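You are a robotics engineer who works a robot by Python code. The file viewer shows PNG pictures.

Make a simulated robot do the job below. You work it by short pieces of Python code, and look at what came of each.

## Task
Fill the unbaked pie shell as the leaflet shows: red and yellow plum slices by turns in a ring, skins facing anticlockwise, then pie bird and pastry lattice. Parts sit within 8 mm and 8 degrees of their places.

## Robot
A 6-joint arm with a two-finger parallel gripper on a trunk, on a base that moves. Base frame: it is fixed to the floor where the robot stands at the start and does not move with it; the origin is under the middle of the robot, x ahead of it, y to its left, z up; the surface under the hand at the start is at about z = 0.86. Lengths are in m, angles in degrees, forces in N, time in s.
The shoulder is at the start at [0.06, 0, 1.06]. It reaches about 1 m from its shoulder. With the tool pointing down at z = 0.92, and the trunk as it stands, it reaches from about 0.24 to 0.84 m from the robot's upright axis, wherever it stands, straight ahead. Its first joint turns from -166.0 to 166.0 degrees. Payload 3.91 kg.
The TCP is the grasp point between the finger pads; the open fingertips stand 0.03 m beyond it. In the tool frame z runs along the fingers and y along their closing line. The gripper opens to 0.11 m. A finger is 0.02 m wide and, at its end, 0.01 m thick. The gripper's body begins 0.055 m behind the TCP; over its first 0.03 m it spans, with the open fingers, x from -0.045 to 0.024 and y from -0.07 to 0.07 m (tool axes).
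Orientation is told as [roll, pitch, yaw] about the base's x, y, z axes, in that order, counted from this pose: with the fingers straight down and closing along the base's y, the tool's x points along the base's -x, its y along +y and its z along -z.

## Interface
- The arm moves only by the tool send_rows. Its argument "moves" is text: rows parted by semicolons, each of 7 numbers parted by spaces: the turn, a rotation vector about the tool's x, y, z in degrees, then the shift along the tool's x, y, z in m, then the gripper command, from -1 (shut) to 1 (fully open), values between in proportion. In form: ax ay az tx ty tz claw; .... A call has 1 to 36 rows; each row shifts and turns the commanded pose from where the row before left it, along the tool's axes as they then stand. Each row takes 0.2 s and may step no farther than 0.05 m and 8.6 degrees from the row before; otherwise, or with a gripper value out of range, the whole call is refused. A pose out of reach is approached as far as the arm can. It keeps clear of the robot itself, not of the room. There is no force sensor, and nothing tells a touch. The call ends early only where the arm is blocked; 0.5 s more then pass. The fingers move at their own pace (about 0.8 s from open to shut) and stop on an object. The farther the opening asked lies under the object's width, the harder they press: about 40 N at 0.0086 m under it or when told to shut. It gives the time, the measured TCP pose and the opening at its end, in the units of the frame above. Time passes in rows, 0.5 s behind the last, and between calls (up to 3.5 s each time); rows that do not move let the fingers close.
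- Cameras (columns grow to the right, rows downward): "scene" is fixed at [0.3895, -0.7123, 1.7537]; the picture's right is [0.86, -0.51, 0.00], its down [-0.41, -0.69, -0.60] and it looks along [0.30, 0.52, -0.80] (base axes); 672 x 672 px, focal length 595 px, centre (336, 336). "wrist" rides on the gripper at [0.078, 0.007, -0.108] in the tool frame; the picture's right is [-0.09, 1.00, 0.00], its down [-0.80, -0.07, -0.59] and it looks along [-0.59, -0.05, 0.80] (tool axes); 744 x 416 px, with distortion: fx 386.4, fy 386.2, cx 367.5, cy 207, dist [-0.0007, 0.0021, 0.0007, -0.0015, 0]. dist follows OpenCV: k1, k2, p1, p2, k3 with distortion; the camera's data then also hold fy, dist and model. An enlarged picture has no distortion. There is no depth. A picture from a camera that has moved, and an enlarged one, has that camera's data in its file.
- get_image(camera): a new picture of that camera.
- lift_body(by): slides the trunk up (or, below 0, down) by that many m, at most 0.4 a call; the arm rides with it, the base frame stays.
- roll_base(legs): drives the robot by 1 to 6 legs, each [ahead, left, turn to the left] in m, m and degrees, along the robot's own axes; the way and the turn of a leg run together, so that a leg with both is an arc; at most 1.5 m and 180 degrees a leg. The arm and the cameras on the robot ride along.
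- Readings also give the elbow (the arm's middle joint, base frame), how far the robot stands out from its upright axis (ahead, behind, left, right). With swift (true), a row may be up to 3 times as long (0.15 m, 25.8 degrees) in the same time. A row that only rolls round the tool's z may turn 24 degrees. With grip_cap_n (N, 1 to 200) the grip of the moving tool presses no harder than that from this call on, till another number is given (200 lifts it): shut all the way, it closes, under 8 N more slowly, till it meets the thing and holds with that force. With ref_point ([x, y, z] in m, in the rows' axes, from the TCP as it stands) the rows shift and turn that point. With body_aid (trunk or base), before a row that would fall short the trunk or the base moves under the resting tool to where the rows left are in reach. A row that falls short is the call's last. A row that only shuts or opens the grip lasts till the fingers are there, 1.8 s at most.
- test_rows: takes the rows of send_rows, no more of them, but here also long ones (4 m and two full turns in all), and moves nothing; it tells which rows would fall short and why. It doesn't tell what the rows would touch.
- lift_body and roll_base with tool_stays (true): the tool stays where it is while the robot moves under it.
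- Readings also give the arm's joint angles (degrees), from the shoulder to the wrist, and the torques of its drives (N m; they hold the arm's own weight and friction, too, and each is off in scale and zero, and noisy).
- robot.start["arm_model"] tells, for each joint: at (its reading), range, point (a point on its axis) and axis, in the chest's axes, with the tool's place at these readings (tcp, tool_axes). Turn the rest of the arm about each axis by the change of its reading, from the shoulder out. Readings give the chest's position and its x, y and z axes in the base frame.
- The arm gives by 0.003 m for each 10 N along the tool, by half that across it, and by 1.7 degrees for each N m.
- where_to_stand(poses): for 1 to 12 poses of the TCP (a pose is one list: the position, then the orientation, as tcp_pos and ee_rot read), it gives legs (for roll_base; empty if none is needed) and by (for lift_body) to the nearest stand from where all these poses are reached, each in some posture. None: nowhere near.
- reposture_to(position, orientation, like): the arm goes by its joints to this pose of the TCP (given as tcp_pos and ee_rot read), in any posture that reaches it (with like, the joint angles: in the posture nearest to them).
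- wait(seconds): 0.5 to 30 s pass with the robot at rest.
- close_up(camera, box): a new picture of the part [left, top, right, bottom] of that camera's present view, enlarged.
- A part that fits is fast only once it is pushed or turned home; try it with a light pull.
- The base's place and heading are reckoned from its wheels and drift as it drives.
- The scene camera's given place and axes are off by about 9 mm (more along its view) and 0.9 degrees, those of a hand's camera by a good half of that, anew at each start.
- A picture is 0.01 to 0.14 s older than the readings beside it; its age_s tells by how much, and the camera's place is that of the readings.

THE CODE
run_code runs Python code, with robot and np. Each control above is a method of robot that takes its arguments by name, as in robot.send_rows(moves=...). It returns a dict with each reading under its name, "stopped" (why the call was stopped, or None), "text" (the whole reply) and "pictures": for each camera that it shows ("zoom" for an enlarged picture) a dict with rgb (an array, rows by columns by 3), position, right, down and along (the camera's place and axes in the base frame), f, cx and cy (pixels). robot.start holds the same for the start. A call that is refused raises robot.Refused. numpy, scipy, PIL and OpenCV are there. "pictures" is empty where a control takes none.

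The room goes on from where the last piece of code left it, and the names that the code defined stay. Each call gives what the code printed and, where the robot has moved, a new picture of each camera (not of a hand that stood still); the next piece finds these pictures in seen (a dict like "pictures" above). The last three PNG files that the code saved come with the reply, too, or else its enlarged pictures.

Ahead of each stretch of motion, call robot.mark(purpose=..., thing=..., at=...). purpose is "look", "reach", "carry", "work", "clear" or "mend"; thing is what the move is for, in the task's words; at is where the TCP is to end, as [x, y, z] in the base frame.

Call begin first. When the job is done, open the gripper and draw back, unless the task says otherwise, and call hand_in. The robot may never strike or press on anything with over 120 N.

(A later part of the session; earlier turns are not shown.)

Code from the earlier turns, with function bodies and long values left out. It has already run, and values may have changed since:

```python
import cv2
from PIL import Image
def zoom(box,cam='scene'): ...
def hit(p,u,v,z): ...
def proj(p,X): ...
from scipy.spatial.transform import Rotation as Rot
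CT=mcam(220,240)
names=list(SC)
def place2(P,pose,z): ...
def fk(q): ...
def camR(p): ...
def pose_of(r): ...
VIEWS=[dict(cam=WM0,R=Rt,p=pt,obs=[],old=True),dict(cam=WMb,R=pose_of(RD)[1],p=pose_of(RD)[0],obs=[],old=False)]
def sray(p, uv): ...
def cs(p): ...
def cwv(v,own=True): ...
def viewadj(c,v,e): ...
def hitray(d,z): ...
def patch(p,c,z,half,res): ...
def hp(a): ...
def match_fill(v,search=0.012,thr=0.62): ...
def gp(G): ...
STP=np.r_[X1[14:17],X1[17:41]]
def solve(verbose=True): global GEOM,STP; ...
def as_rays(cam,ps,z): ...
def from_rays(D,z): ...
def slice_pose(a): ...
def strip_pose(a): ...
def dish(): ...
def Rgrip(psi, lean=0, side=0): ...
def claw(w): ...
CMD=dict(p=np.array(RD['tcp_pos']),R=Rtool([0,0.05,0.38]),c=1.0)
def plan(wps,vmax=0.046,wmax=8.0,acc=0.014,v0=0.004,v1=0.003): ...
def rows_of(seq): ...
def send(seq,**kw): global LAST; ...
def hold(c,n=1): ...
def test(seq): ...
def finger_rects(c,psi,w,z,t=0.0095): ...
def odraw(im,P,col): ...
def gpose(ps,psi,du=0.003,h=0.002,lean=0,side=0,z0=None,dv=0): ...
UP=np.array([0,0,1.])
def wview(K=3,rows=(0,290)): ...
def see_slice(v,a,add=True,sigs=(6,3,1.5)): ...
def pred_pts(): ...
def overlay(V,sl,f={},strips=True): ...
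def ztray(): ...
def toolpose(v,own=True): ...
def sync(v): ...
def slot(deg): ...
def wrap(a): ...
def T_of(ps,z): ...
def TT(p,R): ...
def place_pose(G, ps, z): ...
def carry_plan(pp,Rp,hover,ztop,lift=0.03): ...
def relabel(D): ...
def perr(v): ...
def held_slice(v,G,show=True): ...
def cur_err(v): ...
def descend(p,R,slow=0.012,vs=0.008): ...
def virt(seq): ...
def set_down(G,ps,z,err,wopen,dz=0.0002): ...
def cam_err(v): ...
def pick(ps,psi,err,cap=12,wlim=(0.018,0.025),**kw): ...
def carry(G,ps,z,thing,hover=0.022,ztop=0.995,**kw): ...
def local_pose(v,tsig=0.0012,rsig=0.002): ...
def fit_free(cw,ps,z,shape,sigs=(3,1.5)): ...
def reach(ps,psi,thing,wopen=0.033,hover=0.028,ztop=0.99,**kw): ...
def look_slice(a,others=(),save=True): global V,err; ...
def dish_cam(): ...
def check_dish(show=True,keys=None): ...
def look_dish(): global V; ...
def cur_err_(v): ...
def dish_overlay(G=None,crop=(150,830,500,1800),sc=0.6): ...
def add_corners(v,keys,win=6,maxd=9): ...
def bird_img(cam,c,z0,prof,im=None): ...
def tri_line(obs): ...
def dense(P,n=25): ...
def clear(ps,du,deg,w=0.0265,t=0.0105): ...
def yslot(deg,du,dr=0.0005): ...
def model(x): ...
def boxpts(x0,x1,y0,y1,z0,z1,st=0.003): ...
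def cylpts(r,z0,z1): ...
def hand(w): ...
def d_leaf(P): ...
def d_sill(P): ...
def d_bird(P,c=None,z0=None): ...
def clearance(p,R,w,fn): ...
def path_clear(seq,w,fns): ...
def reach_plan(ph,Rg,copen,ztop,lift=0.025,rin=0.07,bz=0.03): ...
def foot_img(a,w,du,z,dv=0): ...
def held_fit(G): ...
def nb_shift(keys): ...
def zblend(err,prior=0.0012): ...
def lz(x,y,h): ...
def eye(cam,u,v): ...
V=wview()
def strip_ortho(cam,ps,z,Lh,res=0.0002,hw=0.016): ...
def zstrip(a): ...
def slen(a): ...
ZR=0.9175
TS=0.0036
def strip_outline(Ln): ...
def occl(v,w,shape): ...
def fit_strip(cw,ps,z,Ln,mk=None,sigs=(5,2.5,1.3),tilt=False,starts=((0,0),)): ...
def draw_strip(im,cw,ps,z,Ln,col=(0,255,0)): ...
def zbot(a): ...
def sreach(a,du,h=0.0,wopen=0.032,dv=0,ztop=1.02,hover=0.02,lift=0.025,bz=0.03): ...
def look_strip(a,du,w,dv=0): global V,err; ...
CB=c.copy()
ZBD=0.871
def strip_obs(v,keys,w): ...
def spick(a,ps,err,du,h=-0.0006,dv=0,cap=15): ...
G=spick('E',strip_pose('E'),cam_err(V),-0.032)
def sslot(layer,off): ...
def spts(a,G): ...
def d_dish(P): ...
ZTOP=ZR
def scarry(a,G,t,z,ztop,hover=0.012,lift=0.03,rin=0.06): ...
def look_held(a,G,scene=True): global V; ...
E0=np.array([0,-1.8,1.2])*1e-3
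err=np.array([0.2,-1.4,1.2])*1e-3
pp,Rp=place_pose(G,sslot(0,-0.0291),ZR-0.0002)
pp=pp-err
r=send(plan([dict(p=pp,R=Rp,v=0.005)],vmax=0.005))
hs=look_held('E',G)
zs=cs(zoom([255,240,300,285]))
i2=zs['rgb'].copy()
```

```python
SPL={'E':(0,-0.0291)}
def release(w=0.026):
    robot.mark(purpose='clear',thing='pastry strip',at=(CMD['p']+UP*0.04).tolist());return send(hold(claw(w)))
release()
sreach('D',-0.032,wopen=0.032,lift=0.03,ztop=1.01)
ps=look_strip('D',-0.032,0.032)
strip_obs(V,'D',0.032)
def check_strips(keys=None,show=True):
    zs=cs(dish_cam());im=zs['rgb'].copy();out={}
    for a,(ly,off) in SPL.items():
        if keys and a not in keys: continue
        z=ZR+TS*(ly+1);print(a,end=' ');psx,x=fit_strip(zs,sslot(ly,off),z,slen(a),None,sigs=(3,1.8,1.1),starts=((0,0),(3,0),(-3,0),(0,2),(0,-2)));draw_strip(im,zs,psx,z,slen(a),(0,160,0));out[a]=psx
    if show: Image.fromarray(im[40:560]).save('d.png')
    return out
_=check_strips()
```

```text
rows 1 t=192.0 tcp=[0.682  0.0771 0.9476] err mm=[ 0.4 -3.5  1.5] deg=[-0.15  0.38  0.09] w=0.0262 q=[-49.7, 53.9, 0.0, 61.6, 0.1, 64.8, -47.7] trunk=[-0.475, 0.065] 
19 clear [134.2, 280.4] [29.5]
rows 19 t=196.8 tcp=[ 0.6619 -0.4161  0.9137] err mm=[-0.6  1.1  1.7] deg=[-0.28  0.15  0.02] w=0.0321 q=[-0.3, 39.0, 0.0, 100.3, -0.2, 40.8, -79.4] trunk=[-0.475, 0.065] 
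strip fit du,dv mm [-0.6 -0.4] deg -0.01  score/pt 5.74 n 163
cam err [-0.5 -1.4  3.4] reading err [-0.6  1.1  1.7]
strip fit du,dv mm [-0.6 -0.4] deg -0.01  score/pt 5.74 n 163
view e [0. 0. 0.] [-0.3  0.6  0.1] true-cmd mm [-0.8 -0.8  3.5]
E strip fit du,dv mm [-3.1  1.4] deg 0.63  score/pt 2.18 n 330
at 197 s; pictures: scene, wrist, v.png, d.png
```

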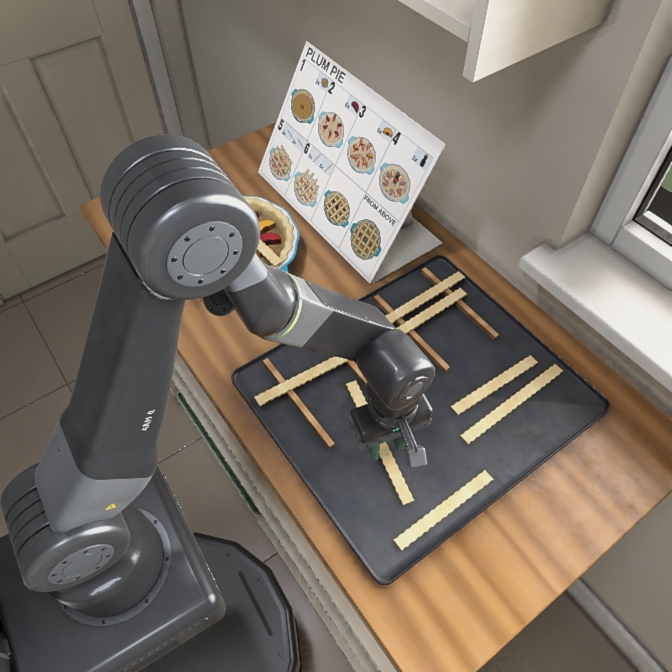

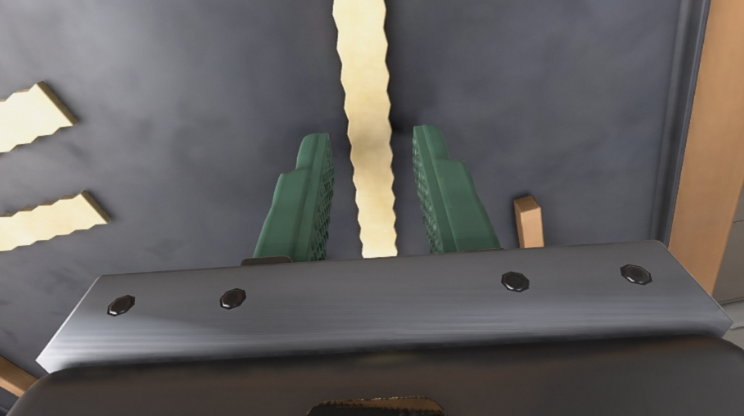

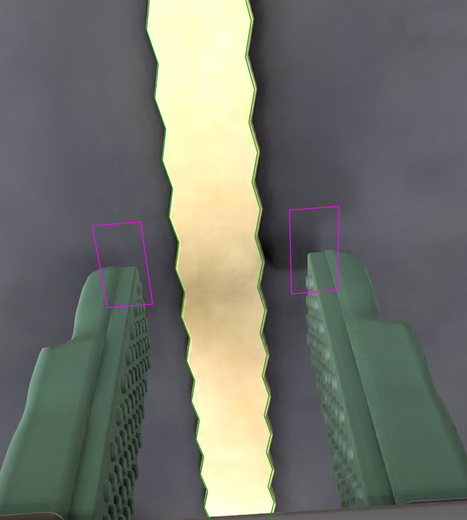

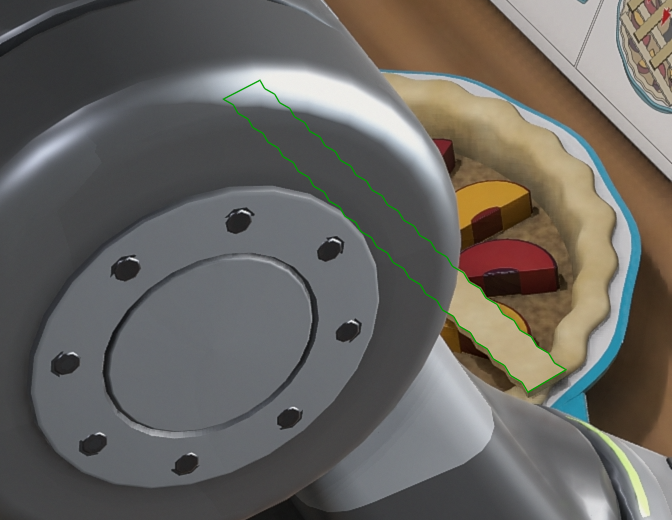

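```python
VIEWS.pop();V['obs']=[];V.pop('e');strip_obs(V,'DFG',0.032)
err=cam_err(V);err[2]=(err[2]+0.0013*1.5)/2.5;print(err)
G=spick('D',strip_pose('D'),err,-0.032)
ZR=0.917;ZTOP=ZR+TS
scarry('D',G,sslot(0,0.0291),ZR,0.99,hover=0.012) if False else None
ZTOP=ZR
scarry('D',G,sslot(0,0.0291),ZR,1.02,hover=0.012,rin=0.05)
hs=look_held('D',G)
```

```text
strip fit du,dv mm [-0.6 -0.4] deg -0.01  score/pt 5.74 n 163
strip fit du,dv mm [ 1.3 -0.2] deg 0.15  score/pt 6.03 n 89
strip fit du,dv mm [ 1.2 -0.2] deg 0.32  score/pt 5.73 n 54
view e [ 0.04  0.05 -0.05] [-0.2  0.9 -0.7] true-cmd mm [-0.8 -0.5  2.7]
[-0.0007741  -0.00050946  0.00185773]
rows 5 t=199.4 tcp=[ 0.6626 -0.4201  0.8937] err mm=[-0.7 -1.6  2.9] deg=[0.   0.   0.02] w=0.0194 q=[0.1, 41.6, 0.0, 100.7, 0.0, 37.7, -80.0] trunk=[-0.475, 0.065] 
[1.92, -14.44, -1.53, -4.79, -0.37, 0.12, -0.04]
21 strip clear (leaf,sill,bird,dish) [199.8, 350.5, 6.3, 12.0] hand [193.9, 335.5, 9.7] every row is in reach
rows 21 t=204.9 tcp=[0.6233 0.0705 0.9586] err mm=[-0.8 -2.8  0.8] deg=[-0.13  0.19 -0.31] w=0.0 q=[-53.6, 48.0, 0.0, 71.4, 0.1, 60.7, -43.5] trunk=[-0.475, 0.065] 
fill matches 1 wrist-scene mm [0.39 0.15 0.  ]
strip fit du,dv mm [7.2 1. ] deg -0.87 dz -6.7 tilt 8.83 score/pt 0.88 n 102
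cam err [ 0.4 -2.8  0.3] reading err [-0.8 -2.8  0.8]
at 205 s; pictures: scene, wrist, v.png
```

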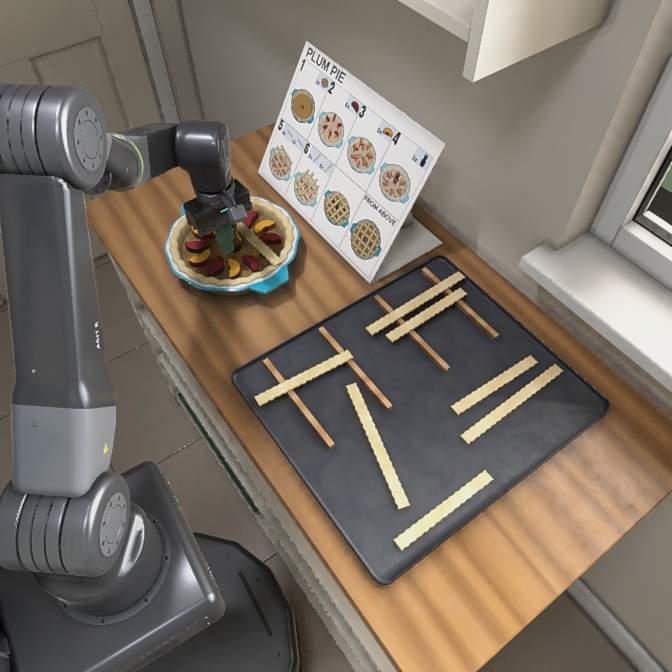

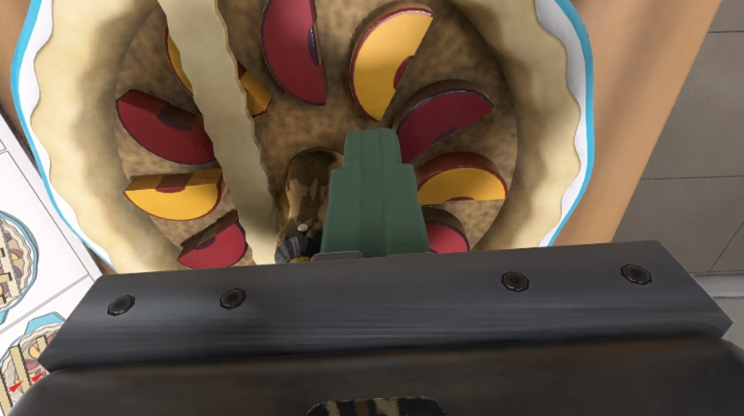

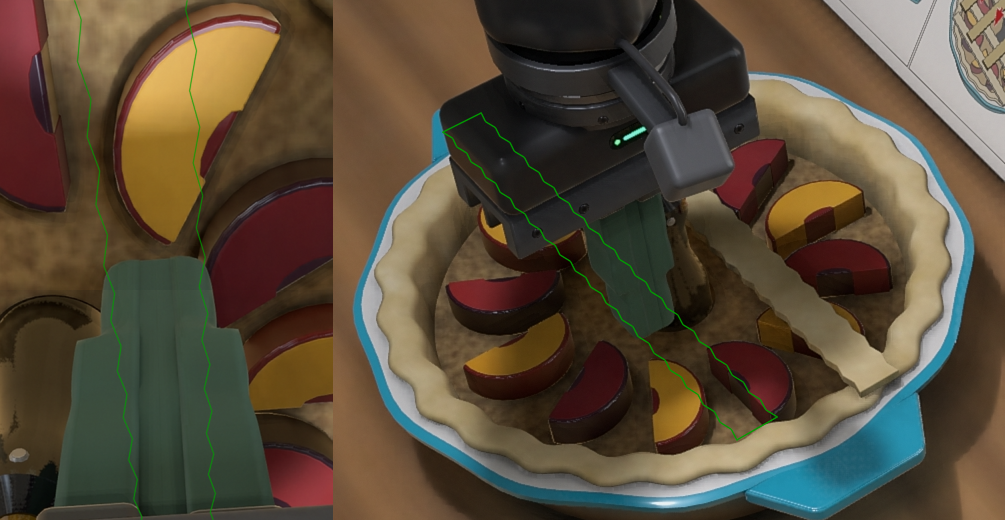

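```python
zs=cs(zoom([305,370,455,520]))
p0=strip_pose('D');A=hit(zs,*( (np.array([352.5,384.5])-[305,370]+.5)*672/150-.5),zstrip('D'));B=hit(zs,*((np.array([404,507])-[305,370]+.5)*672/150-.5),zstrip('D'))
g0_=np.array([*((A+B)/2)[:2],np.arctan2((A-B)[1],(A-B)[0])]);print(g0_,p0)
psD,x=fit_strip(zs,g0_,zstrip('D'),slen('D'),None,sigs=(4,2,1.2),starts=((0,0),(3,0),(-3,0),(0,2),(0,-2)));print(psD-p0)
im=zs['rgb'].copy();draw_strip(im,zs,psD,zstrip('D'),slen('D'),(0,160,0));Image.fromarray(im[:,120:560]).save('v.png')
z=zoom([320,110,430,180],'wrist');Image.fromarray((255*(z['rgb']/255.)**0.6).astype(np.uint8)).save('d.png')
```

```text
[ 0.66292874 -0.39214084  1.3541973 ] [ 0.66793861 -0.38746033  1.39943968]
strip fit du,dv mm [1.5 1.5] deg 0.75  score/pt 7.58 n 330
[-0.0061783  -0.00289387 -0.03217202]
at 205 s; pictures: v.png, d.png
```

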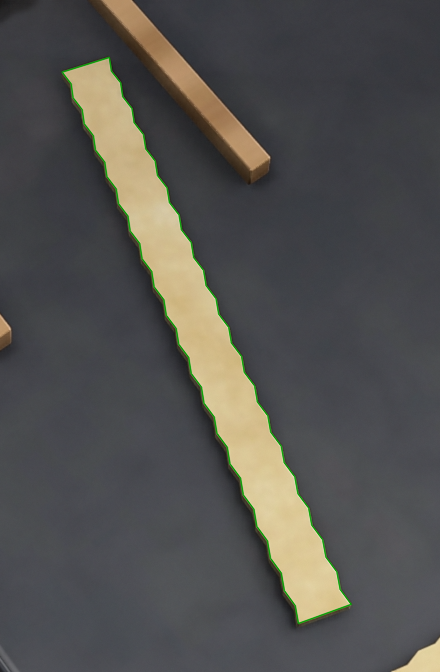

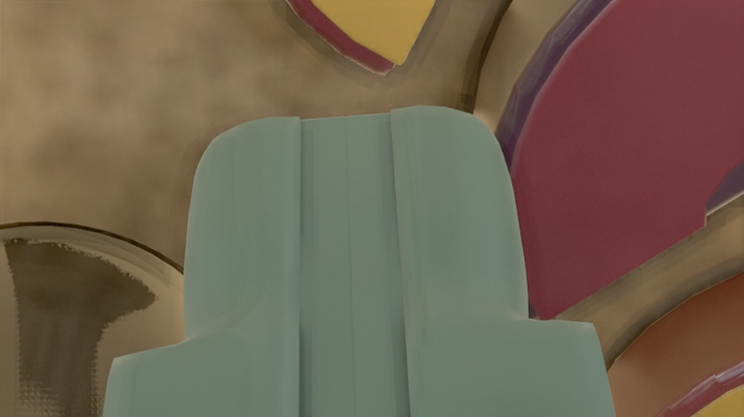

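```python
i=names.index('D');STP[3+3*i:6+3*i]=psD
DU=-0.027
ps=strip_pose('D');pg,Rg=gpose(ps,np.degrees(ps[2]),du=DU,h=0,z0=zbot('D'))
seq=reach_plan(pg+UP*0.02-E0,Rg,claw(0.030),1.0,lift=0.02);print(test(seq),path_clear(seq,0.0,[lambda P:d_bird(P,CB,ZBD)]))
robot.mark(purpose='mend',thing='pastry strip',at=pg.tolist());send(seq)
ps=look_strip('D',DU,0.030)
strip_obs(V,'DFG',0.030);VIEWS.pop();print(LAST['joint torques'])
```

```text
every row is in reach [15.9]
rows 17 t=209.4 tcp=[ 0.6551 -0.4161  0.9125] err mm=[-1.2 -1.1  0.5] deg=[ 0.08 -0.12  0.36] w=0.0301 q=[-0.4, 38.6, 0.0, 101.6, 0.0, 39.5, -77.8] trunk=[-0.475, 0.065] 
strip fit du,dv mm [ 0.8 -0.2] deg -0.05  score/pt 5.77 n 163
cam err [-0.8 -0.7  1.2] reading err [-1.2 -1.1  0.5]
strip fit du,dv mm [ 0.8 -0.2] deg -0.05  score/pt 5.77 n 163
strip fit du,dv mm [1.2 0.8] deg 0.06  score/pt 6.11 n 84
strip fit du,dv mm [1.1 0.8] deg 0.19  score/pt 6.18 n 43
view e [0.02 0.02 0.01] [-0.2 -0.4 -0.7] true-cmd mm [-1.  -1.1  0.5]
[1.48, -15.73, -1.4, -6.2, -0.48, 0.08, 0.07]
at 209 s; pictures: scene, wrist, v.png
```

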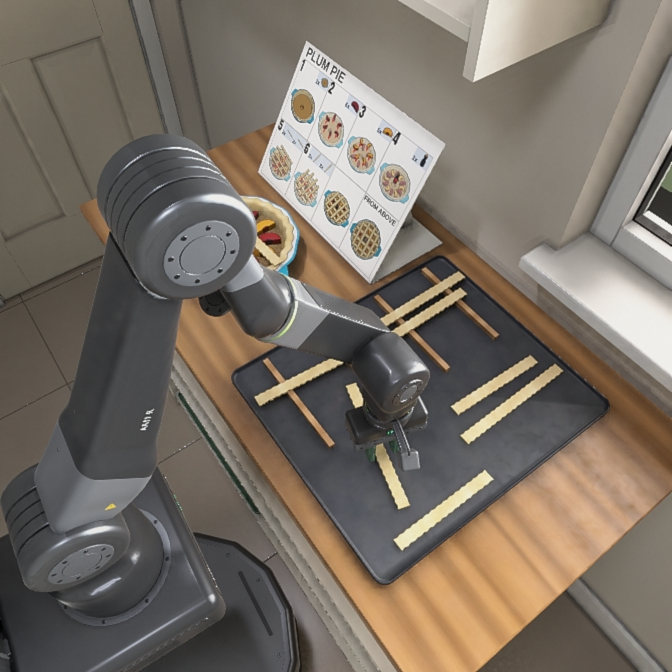

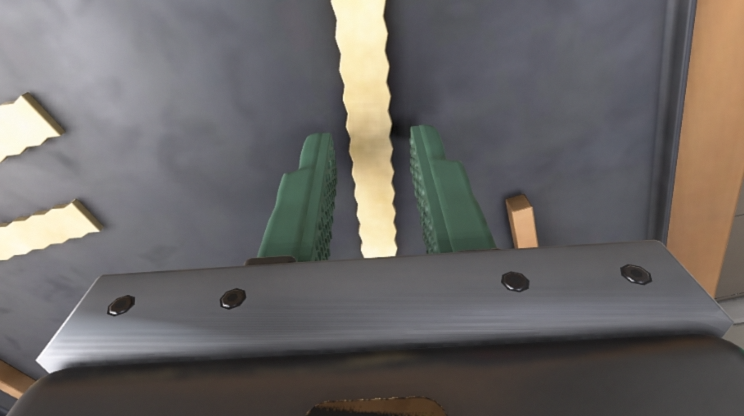

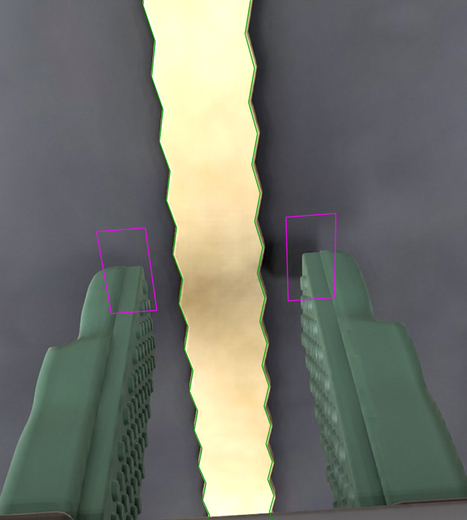

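```python
err=cam_err(V);err[2]=0.0006
G=spick('D',strip_pose('D'),err,DU-0.0005,h=-0.0002,cap=30)
def held_tilt(a,G):
    global V
    V=wview();cw=cwv(V);T=TT(*toolpose(V))@np.linalg.inv(G);ps0=np.array([T[0,3],T[1,3],np.arctan2(T[1,0],T[0,0])]);z=T[2,3]+TS
    mk=occl(V,0.019,cw['rgb'].shape);fit_strip(cw,ps0,z,slen(a),mk);return fit_strip(cw,ps0,z,slen(a),mk,tilt=True)[1]
x0_=held_tilt('D',G)
robot.mark(purpose='carry',thing='pastry strip',at=place_pose(G,sslot(0,0.0291),ZR)[0].tolist())
send(plan([dict(p=CMD['p']+UP*0.012,v=0.006)],v1=0.006))
x1_=held_tilt('D',G)
```

```text
rows 5 t=211.4 tcp=[ 0.6564 -0.4174  0.8946] err mm=[-0.8 -1.2  2.2] deg=[0.   0.   0.36] w=0.0189 q=[-0.4, 41.1, 0.0, 101.8, 0.0, 37.0, -77.8] trunk=[-0.475, 0.065] 
[1.66, -15.68, -1.56, -4.53, -0.53, 0.22, -0.02]
strip fit du,dv mm [-0.9 -0.2] deg -0.29  score/pt 6.35 n 102
strip fit du,dv mm [-1.6 -0.2] deg -0.42 dz 1.1 tilt -1.20 score/pt 6.98 n 102
rows 3 t=212.4 tcp=[ 0.657  -0.4156  0.9058] err mm=[-0.2  0.6  1.4] deg=[0.12 0.08 0.16] w=0.0189 q=[-0.4, 39.7, 0.0, 101.5, 0.0, 38.8, -77.8] trunk=[-0.475, 0.065] 
strip fit du,dv mm [-0.9 -0.2] deg -0.27  score/pt 6.15 n 102
strip fit du,dv mm [-1.6 -0.2] deg -0.46 dz 1.0 tilt -1.57 score/pt 6.75 n 102
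at 212 s; pictures: scene, wrist, 500_zoom.png, 501_zoom.png, 502_zoom.png
```

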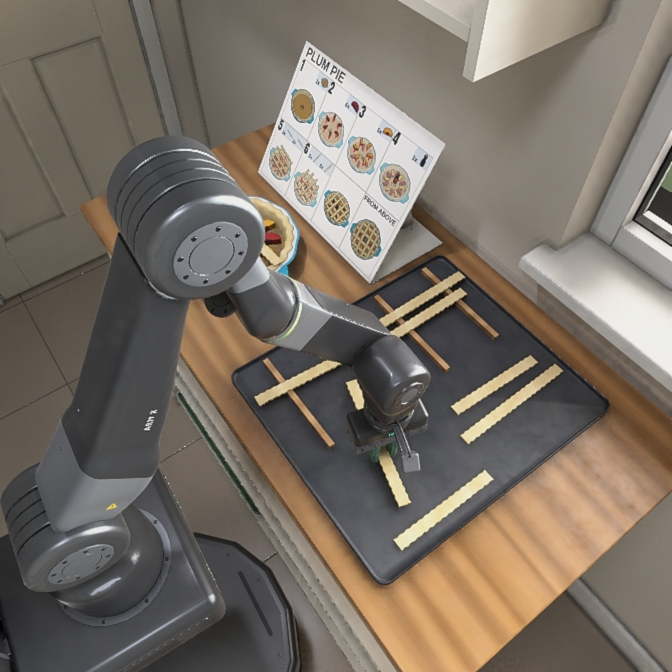

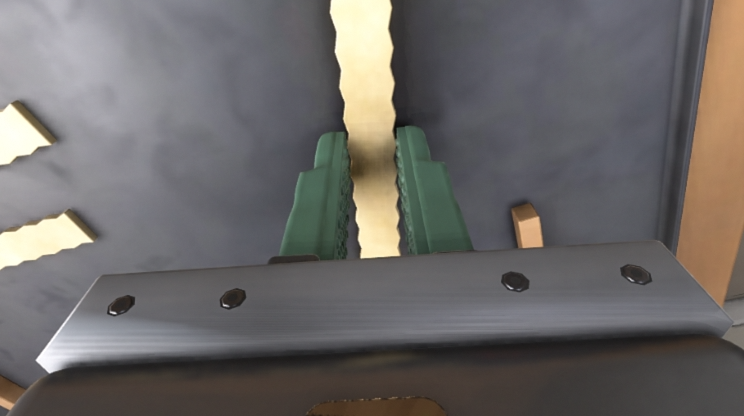

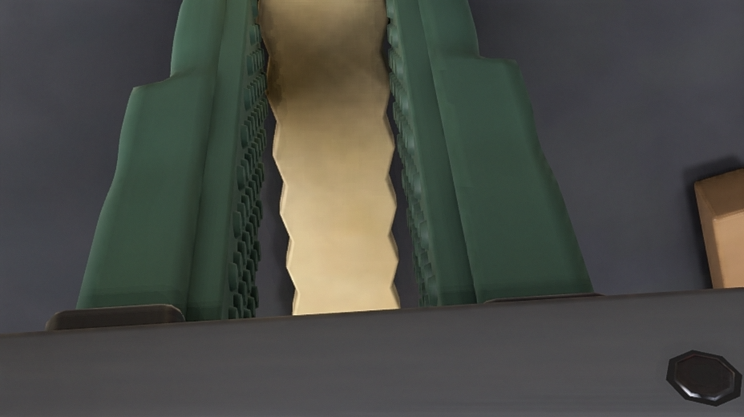

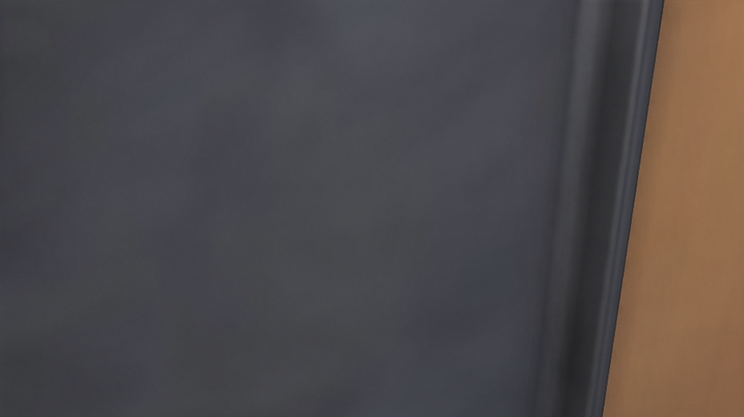

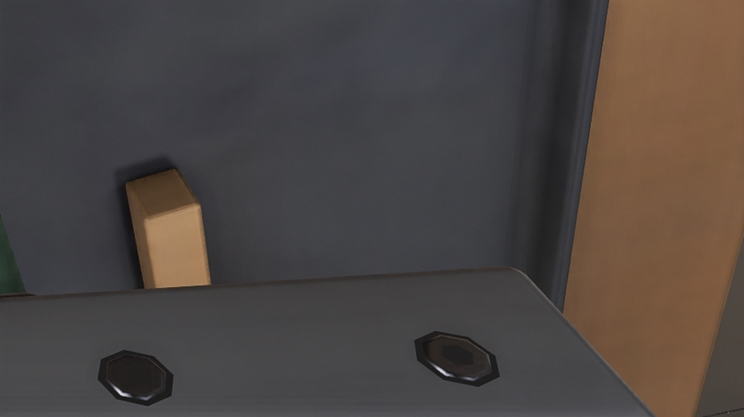

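```python
G[0,3]+=0.0009
scarry('D',G,sslot(0,0.0291),ZR,1.0,hover=0.012,lift=0.015,rin=0.05)
hs=look_held('D',G)
```

```text
19 strip clear (leaf,sill,bird,dish) [199.8, 353.5, 6.3, 12.0] hand [194.2, 338.5, 5.0] every row is in reach
Traceback (most recent call last):
  File "code77", line 2, in <module>
    scarry('D',G,sslot(0,0.0291),ZR,1.0,hover=0.012,lift=0.015,rin=0.05)
    ~~~~~~^^^^^^^^^^^^^^^^^^^^^^^^^^^^^^^^^^^^^^^^^^^^^^^^^^^^^^^^^^^^^^
  File "code70", line 17, in scarry
    assert tt=='every row is in reach' and min(sc[:2]+hc[:2])>12 and sc[2]>4 and hc[2]>5 and sc[3]>hover*1e3-2
           ^^^^^^^^^^^^^^^^^^^^^^^^^^^^^^^^^^^^^^^^^^^^^^^^^^^^^^^^^^^^^^^^^^^^^^^^^^^^^^^^^^^^^^^^^^^^^^^^^^^
AssertionError
at 212 s; pictures: scene, wrist
```

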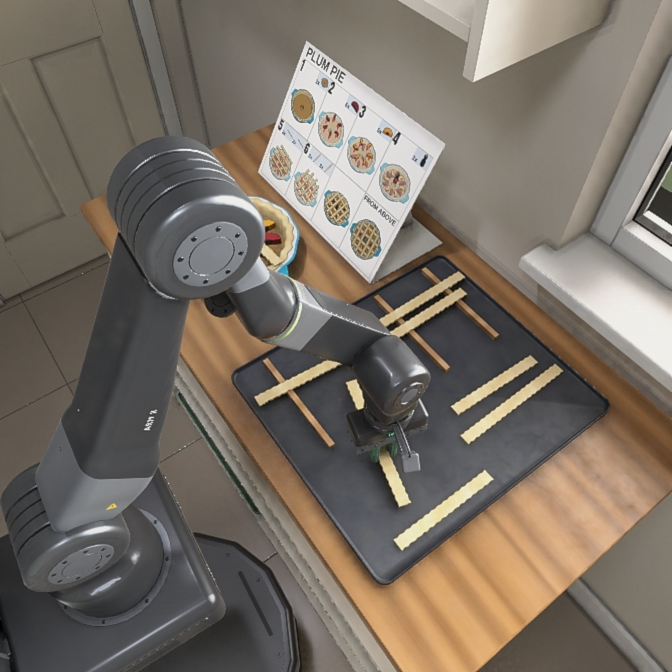

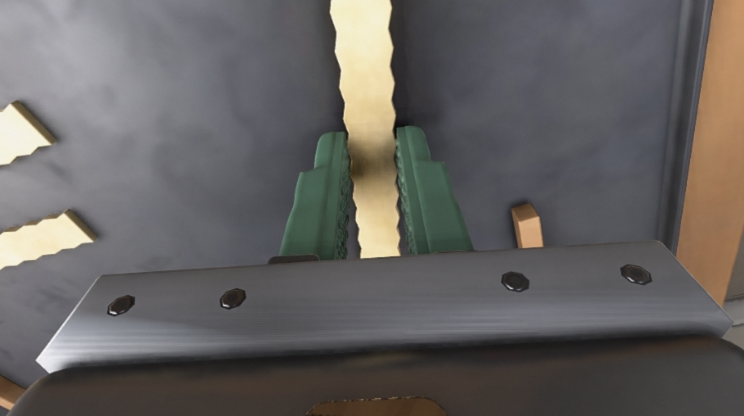

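```python
def along(ps,d): q=place2(np.array([[d,0]]),ps,0)[0];return np.array([q[0],q[1],ps[2]])
tD=along(sslot(0,0.0291),-0.001)
scarry('D',G,tD,ZR,1.0,hover=0.012,lift=0.015,rin=0.05)
hs=look_held('D',G)
```

```text
19 strip clear (leaf,sill,bird,dish) [199.7, 353.5, 6.4, 12.0] hand [194.1, 338.4, 5.8] every row is in reach
rows 19 t=217.2 tcp=[0.6245 0.077  0.958 ] err mm=[ 1.  -0.7  0.2] deg=[-0.03  0.2  -0.11] w=0.0189 q=[-53.9, 48.4, 0.0, 70.5, 0.1, 61.2, -43.2] trunk=[-0.475, 0.065] 
fill matches 1 wrist-scene mm [-0.36  0.1   0.  ]
strip fit du,dv mm [-0.9  0.3] deg -0.01 dz 0.2 tilt -2.19 score/pt 3.66 n 104
cam err [ 0.5 -2.1  2. ] reading err [ 1.  -0.7  0.2]
at 217 s; pictures: scene, wrist, v.png
```

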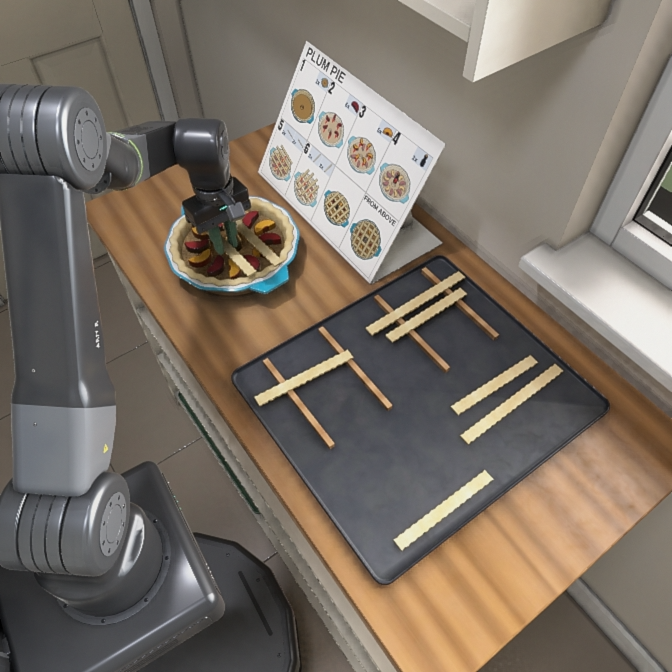

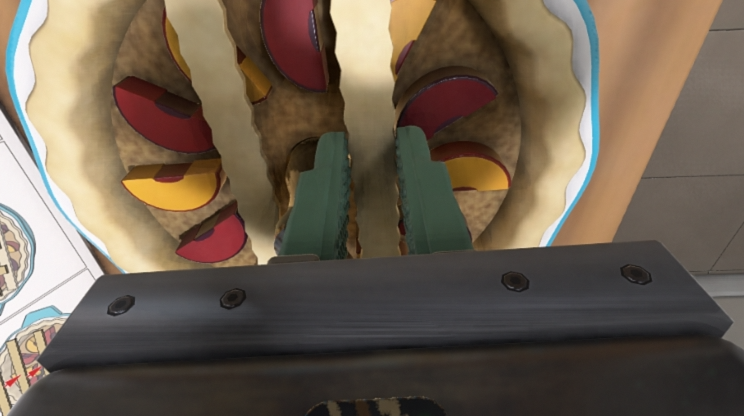

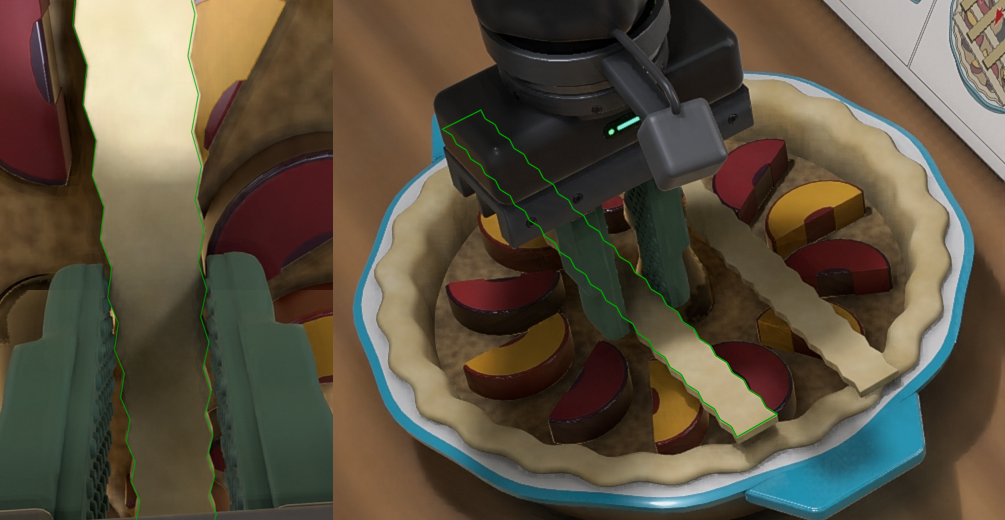

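```python
def slay(G,t,z,err,dz=0.0002):
    pp,Rp=place_pose(G,t,z+dz);pp=pp-err
    r=send(plan([dict(p=pp,R=Rp,v=0.005)],vmax=0.005)+[(pp,Rp,-1.)]);print(r['joint torques'])
slay(G,tD,ZR,np.array([0.6,-1.8,1.1])*1e-3);release();SPL['D']=(0,0.0291)
E0=np.array([0,-1.5,1.0])*1e-3
sreach('C',0,h=-0.001,wopen=0.030,lift=0.03,ztop=1.005)
ps=look_strip('C',0,0.030)
strip_obs(V,'C',0.030);VIEWS.pop()
_=check_strips()
```

```text
rows 4 t=218.3 tcp=[0.6221 0.0749 0.9479] err mm=[-0.8 -2.8  1.8] deg=[ 0.09  0.11 -0.11] w=0.0189 q=[-54.0, 49.1, 0.0, 71.2, 0.1, 59.6, -43.1] trunk=[-0.475, 0.065] 
[2.22, -20.1, -1.67, -8.18, -0.68, 0.09, 0.03]
rows 1 t=219.3 tcp=[0.6231 0.0764 0.9469] err mm=[ 0.2 -1.3  0.8] deg=[-0.03  0.2  -0.11] w=0.0258 q=[-53.9, 49.2, 0.0, 71.2, 0.1, 59.7, -43.2] trunk=[-0.475, 0.065] 
20 clear [188.9, 338.8] [27.5]
rows 20 t=224.2 tcp=[ 0.6213 -0.2279  0.9251] err mm=[-0.6 -1.4  1.9] deg=[0.   0.1  0.09] w=0.0299 q=[-26.9, 35.6, 0.0, 104.3, 0.1, 40.2, 27.4] trunk=[-0.475, 0.065] 
strip fit du,dv mm [-0.5 -0.1] deg -0.09  score/pt 5.03 n 160
cam err [-1.8 -2.2  2.2] reading err [-0.6 -1.4  1.9]
strip fit du,dv mm [-0.5 -0.1] deg -0.09  score/pt 5.03 n 160
view e [ 0.   -0.    0.01] [0.4 0.1 0.1] true-cmd mm [-1.4 -2.1  2.3]
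E strip fit du,dv mm [-2.1  0.3] deg 0.44  score/pt 3.44 n 330
D strip fit du,dv mm [0.  0.3] deg -0.39  score/pt 1.31 n 330
at 224 s; pictures: scene, wrist, v.png, d.png
```

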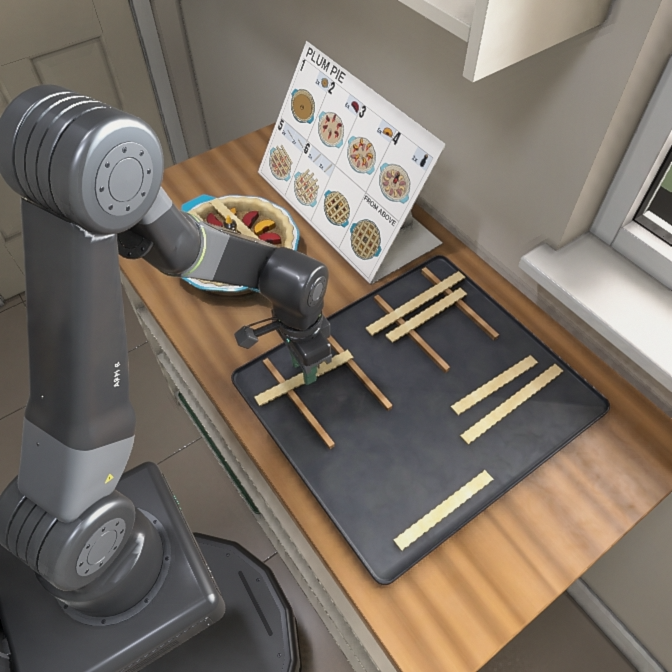

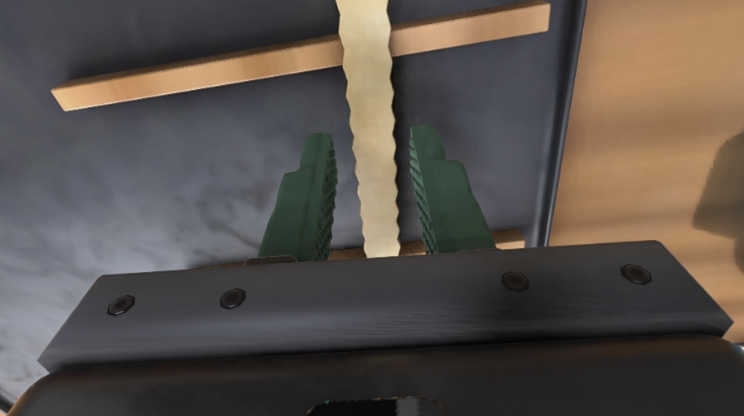

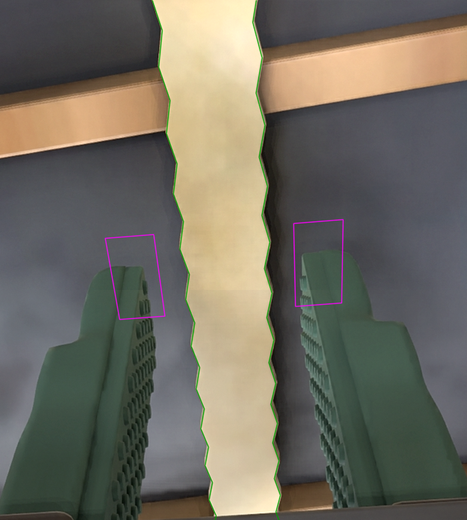

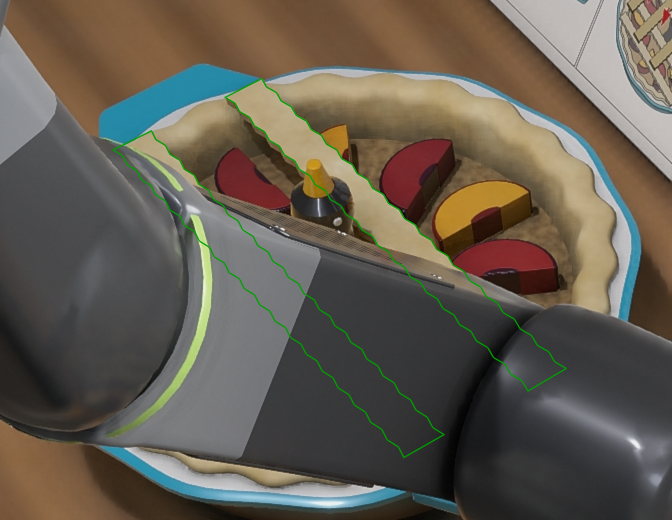

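```python
err=cam_err(V);err[2]=0.0016
G=spick('C',strip_pose('C'),err,0,h=-0.001,cap=30)
ZTOP=ZR
scarry('C',G,sslot(0,0.078),ZR,0.99,hover=0.012,lift=0.025,rin=0.05)
hs=look_held('C',G)
```

```text
rows 5 t=226.3 tcp=[ 0.6216 -0.2276  0.9031] err mm=[-1.7 -1.7  0.5] deg=[ 0.    0.5  -0.01] w=0.019 q=[-27.1, 38.7, 0.0, 104.4, 0.1, 37.2, 27.5] trunk=[-0.475, 0.065] 
[1.45, -16.12, -1.56, -5.91, -0.5, 0.15, 0.06]
20 strip clear (leaf,sill,bird,dish) [173.3, 327.6, 31.6, 12.0] hand [231.0, 363.8, 40.1] every row is in reach
rows 20 t=230.8 tcp=[0.5701 0.0975 0.9579] err mm=[-1.3 -0.8  0.9] deg=[ 0.01 -0.1  -0.01] w=0.019 q=[-59.6, 46.5, 0.0, 74.6, -0.1, 58.8, -37.6] trunk=[-0.475, 0.065] 
fill matches 1 wrist-scene mm [-1.08  0.74  0.  ]
strip fit du,dv mm [-1.7 -0. ] deg -0.42 dz 3.6 tilt -1.93 score/pt 4.19 n 102
cam err [-2.2 -1.   0.4] reading err [-1.3 -0.8  0.9]
at 231 s; pictures: scene, wrist, v.png
```

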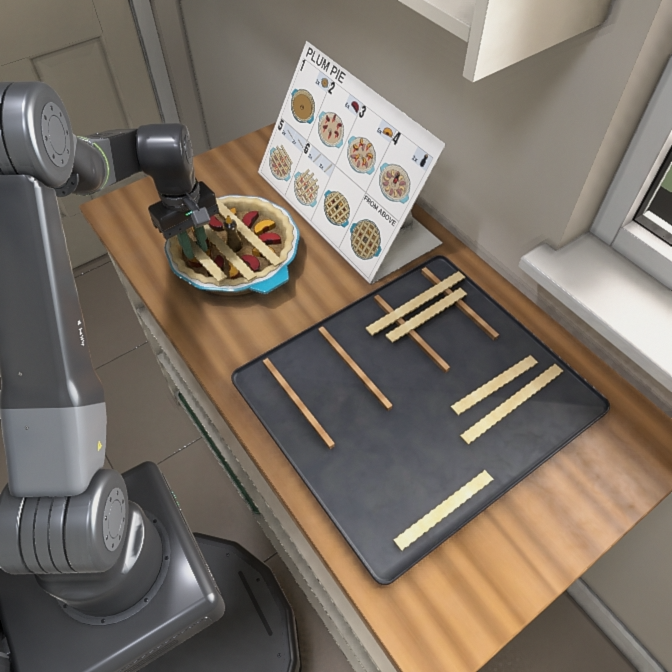

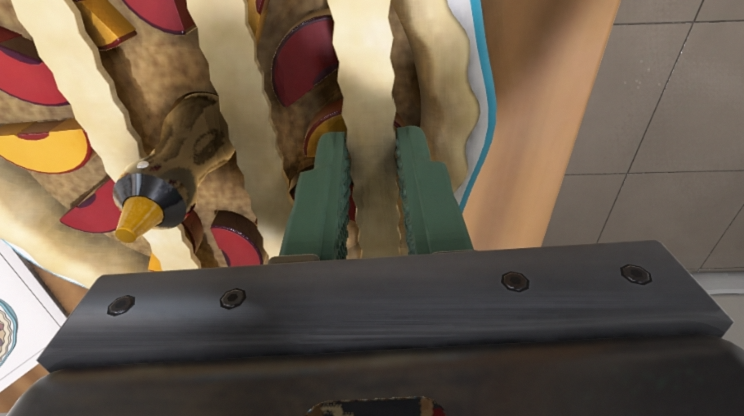

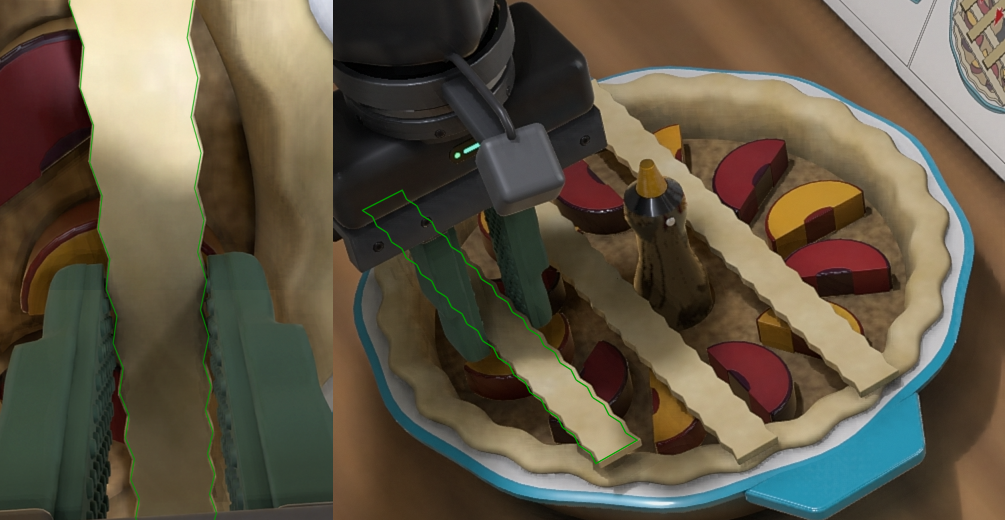

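```python
slay(G,sslot(0,0.078),ZR,np.array([-1.4,-1.3,0.8])*1e-3,dz=-0.0006);release(0.0245);SPL['C']=(0,0.078)
sreach('H',0,h=0,wopen=0.029,lift=0.03,ztop=1.0)
ps=look_strip('H',0,0.029)
strip_obs(V,'HG',0.029);VIEWS.pop()
_=check_strips();print(LAST['joint torques'])
```

```text
rows 4 t=231.8 tcp=[0.5708 0.0963 0.9445] err mm=[-2.  -1.8 -0.1] deg=[ 0.01 -0.1  -0.01] w=0.019 q=[-59.4, 47.6, 0.0, 74.8, -0.1, 57.5, -37.7] trunk=[-0.475, 0.065] 
[1.31, -20.91, -1.45, -8.11, -0.73, -0.01, 0.03]
rows 1 t=232.6 tcp=[0.5709 0.0964 0.9446] err mm=[-1.9 -1.7  0. ] deg=[-0.1  -0.01 -0.01] w=0.0248 q=[-59.4, 47.6, 0.0, 74.7, -0.1, 57.6, -37.7] trunk=[-0.475, 0.065] 
22 clear [226.7, 324.7] [41.0]
rows 22 t=238.0 tcp=[ 0.6907 -0.5359  0.9131] err mm=[1.  0.5 0.9] deg=[-0.08 -0.21  0.03] w=0.0288 q=[14.1, 43.7, 0.0, 90.2, 0.0, 45.8, -18.2] trunk=[-0.475, 0.065] 
strip fit du,dv mm [ 0.8 -0.2] deg -0.03  score/pt 5.64 n 161
cam err [-0.5  0.4  1.9] reading err [1.  0.5 0.9]
strip fit du,dv mm [ 0.8 -0.2] deg -0.03  score/pt 5.64 n 161
Traceback (most recent call last):
  File "code81", line 4, in <module>
    strip_obs(V,'HG',0.029);VIEWS.pop()
    ~~~~~~~~~^^^^^^^^^^^^^^
  File "code69", line 4, in strip_obs
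    p0=strip_pose(a);psx,x=fit_strip(cw,p0,zstrip(a),slen(a),mk,starts=((0,0),(0,1.2),(0,-1.2)))
                           ~~~~~~~~~^^^^^^^^^^^^^^^^^^^^^^^^^^^^^^^^^^^^^^^^^^^^^^^^^^^^^^^^^^^^
  File "code68", line 30, in fit_strip
    uv=proj(cw,A[g]);off=np.maximum(uv.min(0).astype(int)-60,0);hi=uv.max(0).astype(int)+60
                                    ~~~~~~^^^
ValueError: zero-size array to reduction operation minimum which has no identity
at 238 s; pictures: scene, wrist, v.png
```

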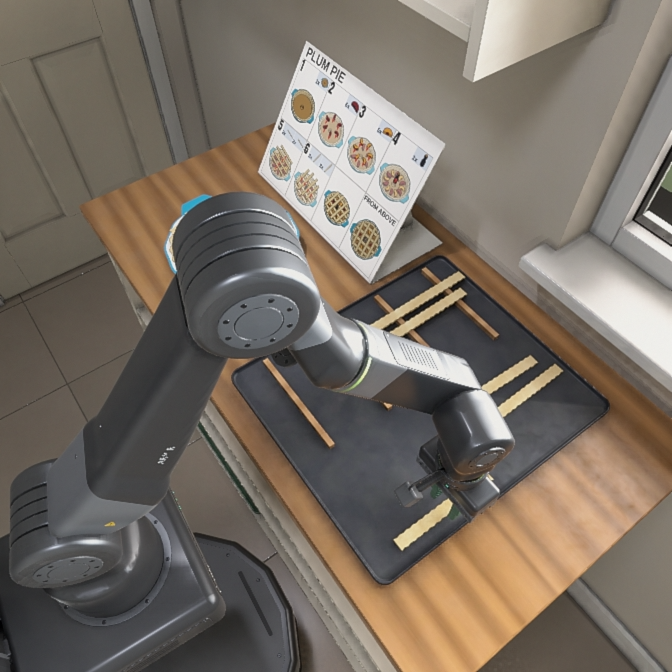

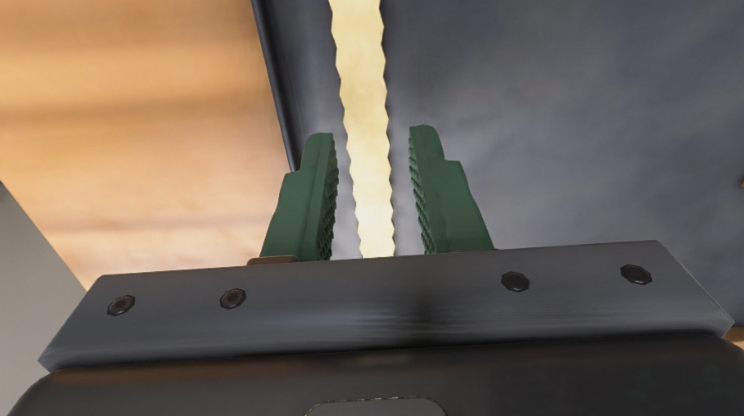

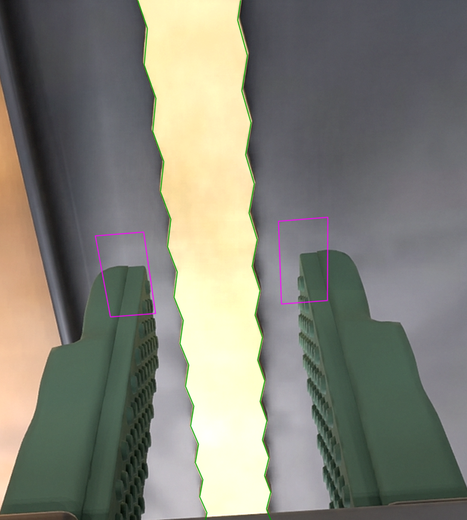

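```python
err=cam_err(V);err[2]=0.0010;print(LAST['joint torques'])
G=spick('H',ps,err,0,h=-0.0003,cap=30)
x0_=held_tilt('H',G);assert x0_[3]>-0.5
scarry('H',G,sslot(0,-0.078),ZR,0.99,hover=0.012,lift=0.025,rin=0.05)
hs=look_held('H',G)
_=check_strips(show=False)
```

```text
[1.08, -18.66, -1.38, -7.19, -0.61, 0.01, 0.01]
rows 5 t=240.0 tcp=[ 0.6922 -0.5404  0.894 ] err mm=[ 1.2 -1.9  2.1] deg=[ 0.01 -0.1   0.05] w=0.0188 q=[14.5, 46.2, 0.0, 89.9, 0.0, 43.8, -18.5] trunk=[-0.475, 0.065] 
[1.45, -17.78, -1.3, -6.42, -0.36, -0.16, 0.0]
strip fit du,dv mm [-1.2  0. ] deg -0.08  score/pt 5.94 n 104
strip fit du,dv mm [-1.7  0.1] deg -0.1 dz 1.3 tilt -1.05 score/pt 6.4 n 104
23 strip clear (leaf,sill,bird,dish) [104.5, 265.3, 43.5, 12.0] hand [99.5, 233.4, 40.1] every row is in reach
rows 23 t=245.7 tcp=[0.7255 0.1172 0.9604] err mm=[-0.5 -1.7  2.4] deg=[-0.11  0.09  0.09] w=0.0188 q=[-49.0, 60.4, 0.0, 46.2, -0.1, 73.6, -48.4] trunk=[-0.475, 0.065] 
fill matches 1 wrist-scene mm [0.56 0.64 0.  ]
strip fit du,dv mm [-2. -0.] deg -0.39 dz 1.3 tilt -2.28 score/pt 3.99 n 104
cam err [ 0.6 -1.   0.7] reading err [-0.5 -1.7  2.4]
E strip fit du,dv mm [-2.4  0.5] deg 0.26  score/pt 4.16 n 330
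D strip fit du,dv mm [-0.8  0.5] deg -0.39  score/pt 4.66 n 330
C strip fit du,dv mm [-0.5 -1. ] deg -0.07  score/pt 5.27 n 266
at 246 s; pictures: scene, wrist, v.png
```

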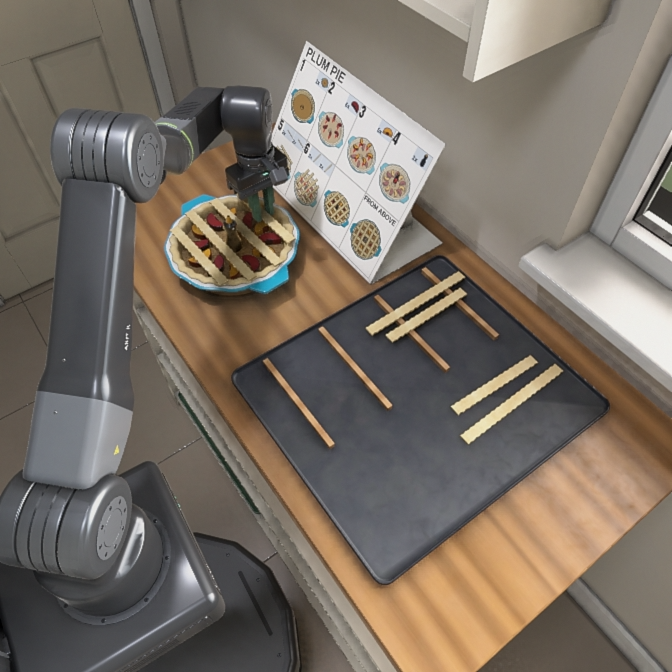

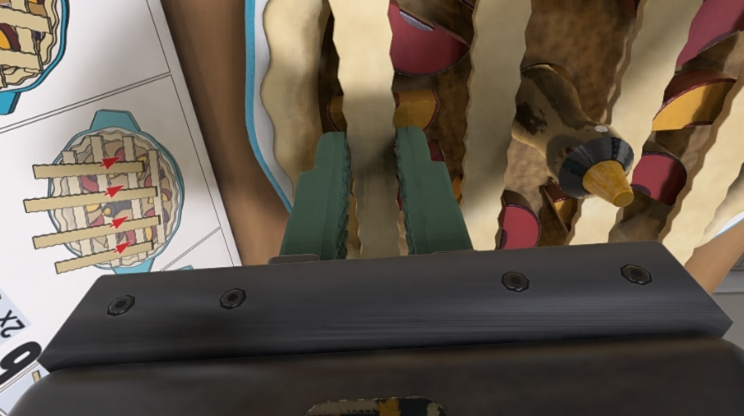

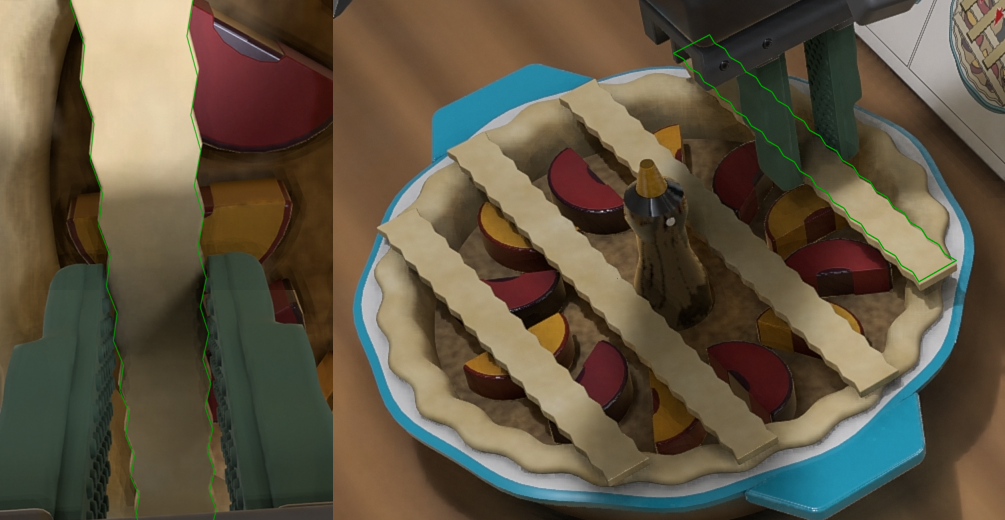

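```python
G[0,3]+=0.001
slay(G,sslot(0,-0.078),ZR,np.array([0.1,-1.5,1.3])*1e-3,dz=0.0);release(0.0245);SPL['H']=(0,-0.078)
pa,pb=strip_pose('A'),strip_pose('B');gap=Rot.from_euler('z',-pb[2]).apply(np.r_[(pa-pb)[:2],0])[1]-0.0195;print('gap',gap)
WB=0.028;DVB=-((WB-0.0195)/2-(gap-0.0098)/2);print(DVB)
E0=np.array([0,-1.8,1.2])*1e-3
sreach('B',0,h=-0.0005,wopen=WB,dv=DVB,lift=0.03,ztop=1.005,hover=0.016)
ps=look_strip('B',0,WB,dv=DVB)
strip_obs(V,'AB',WB);VIEWS.pop();print(LAST['gripper_width'])
```

```text
rows 4 t=246.5 tcp=[0.7248 0.1192 0.9482] err mm=[-1.  -0.7  2.5] deg=[0.   0.   0.09] w=0.0188 q=[-49.0, 61.2, 0.0, 46.5, -0.1, 72.4, -48.3] trunk=[-0.475, 0.065] 
[0.1, -24.0, -1.36, -8.43, -0.47, 0.09, 0.08]
rows 1 t=247.4 tcp=[0.7246 0.1192 0.9453] err mm=[-1.2 -0.7 -0.4] deg=[-0.1  -0.01  0.09] w=0.0249 q=[-49.1, 61.3, 0.0, 46.6, -0.1, 72.2, -48.2] trunk=[-0.475, 0.065] 
gap 0.01412242194935991
-0.0020887890253200453
20 clear [49.1, 113.5] [48.3]
rows 20 t=252.3 tcp=[ 0.8857 -0.2292  0.9207] err mm=[ 1.4 -0.6  1.2] deg=[-0.23  0.28  0.16] w=0.028 q=[-16.4, 60.4, 0.0, 53.0, -0.1, 66.7, 11.2] trunk=[-0.475, 0.065] 
strip fit du,dv mm [ 0.1 -0.7] deg -0.25  score/pt 3.59 n 155
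cam err [-0.7 -1.   1.7] reading err [ 1.4 -0.6  1.2]
strip fit du,dv mm [ 0.4 -0.1] deg 0.15  score/pt 5.2 n 70
strip fit du,dv mm [ 0.1 -0.7] deg -0.25  score/pt 3.59 n 155
view e [-0.02 -0.03  0.09] [-0.1  0.4 -0.6] true-cmd mm [-0.8 -0.6  1.1]
0.028
at 252 s; pictures: scene, wrist, v.png
```

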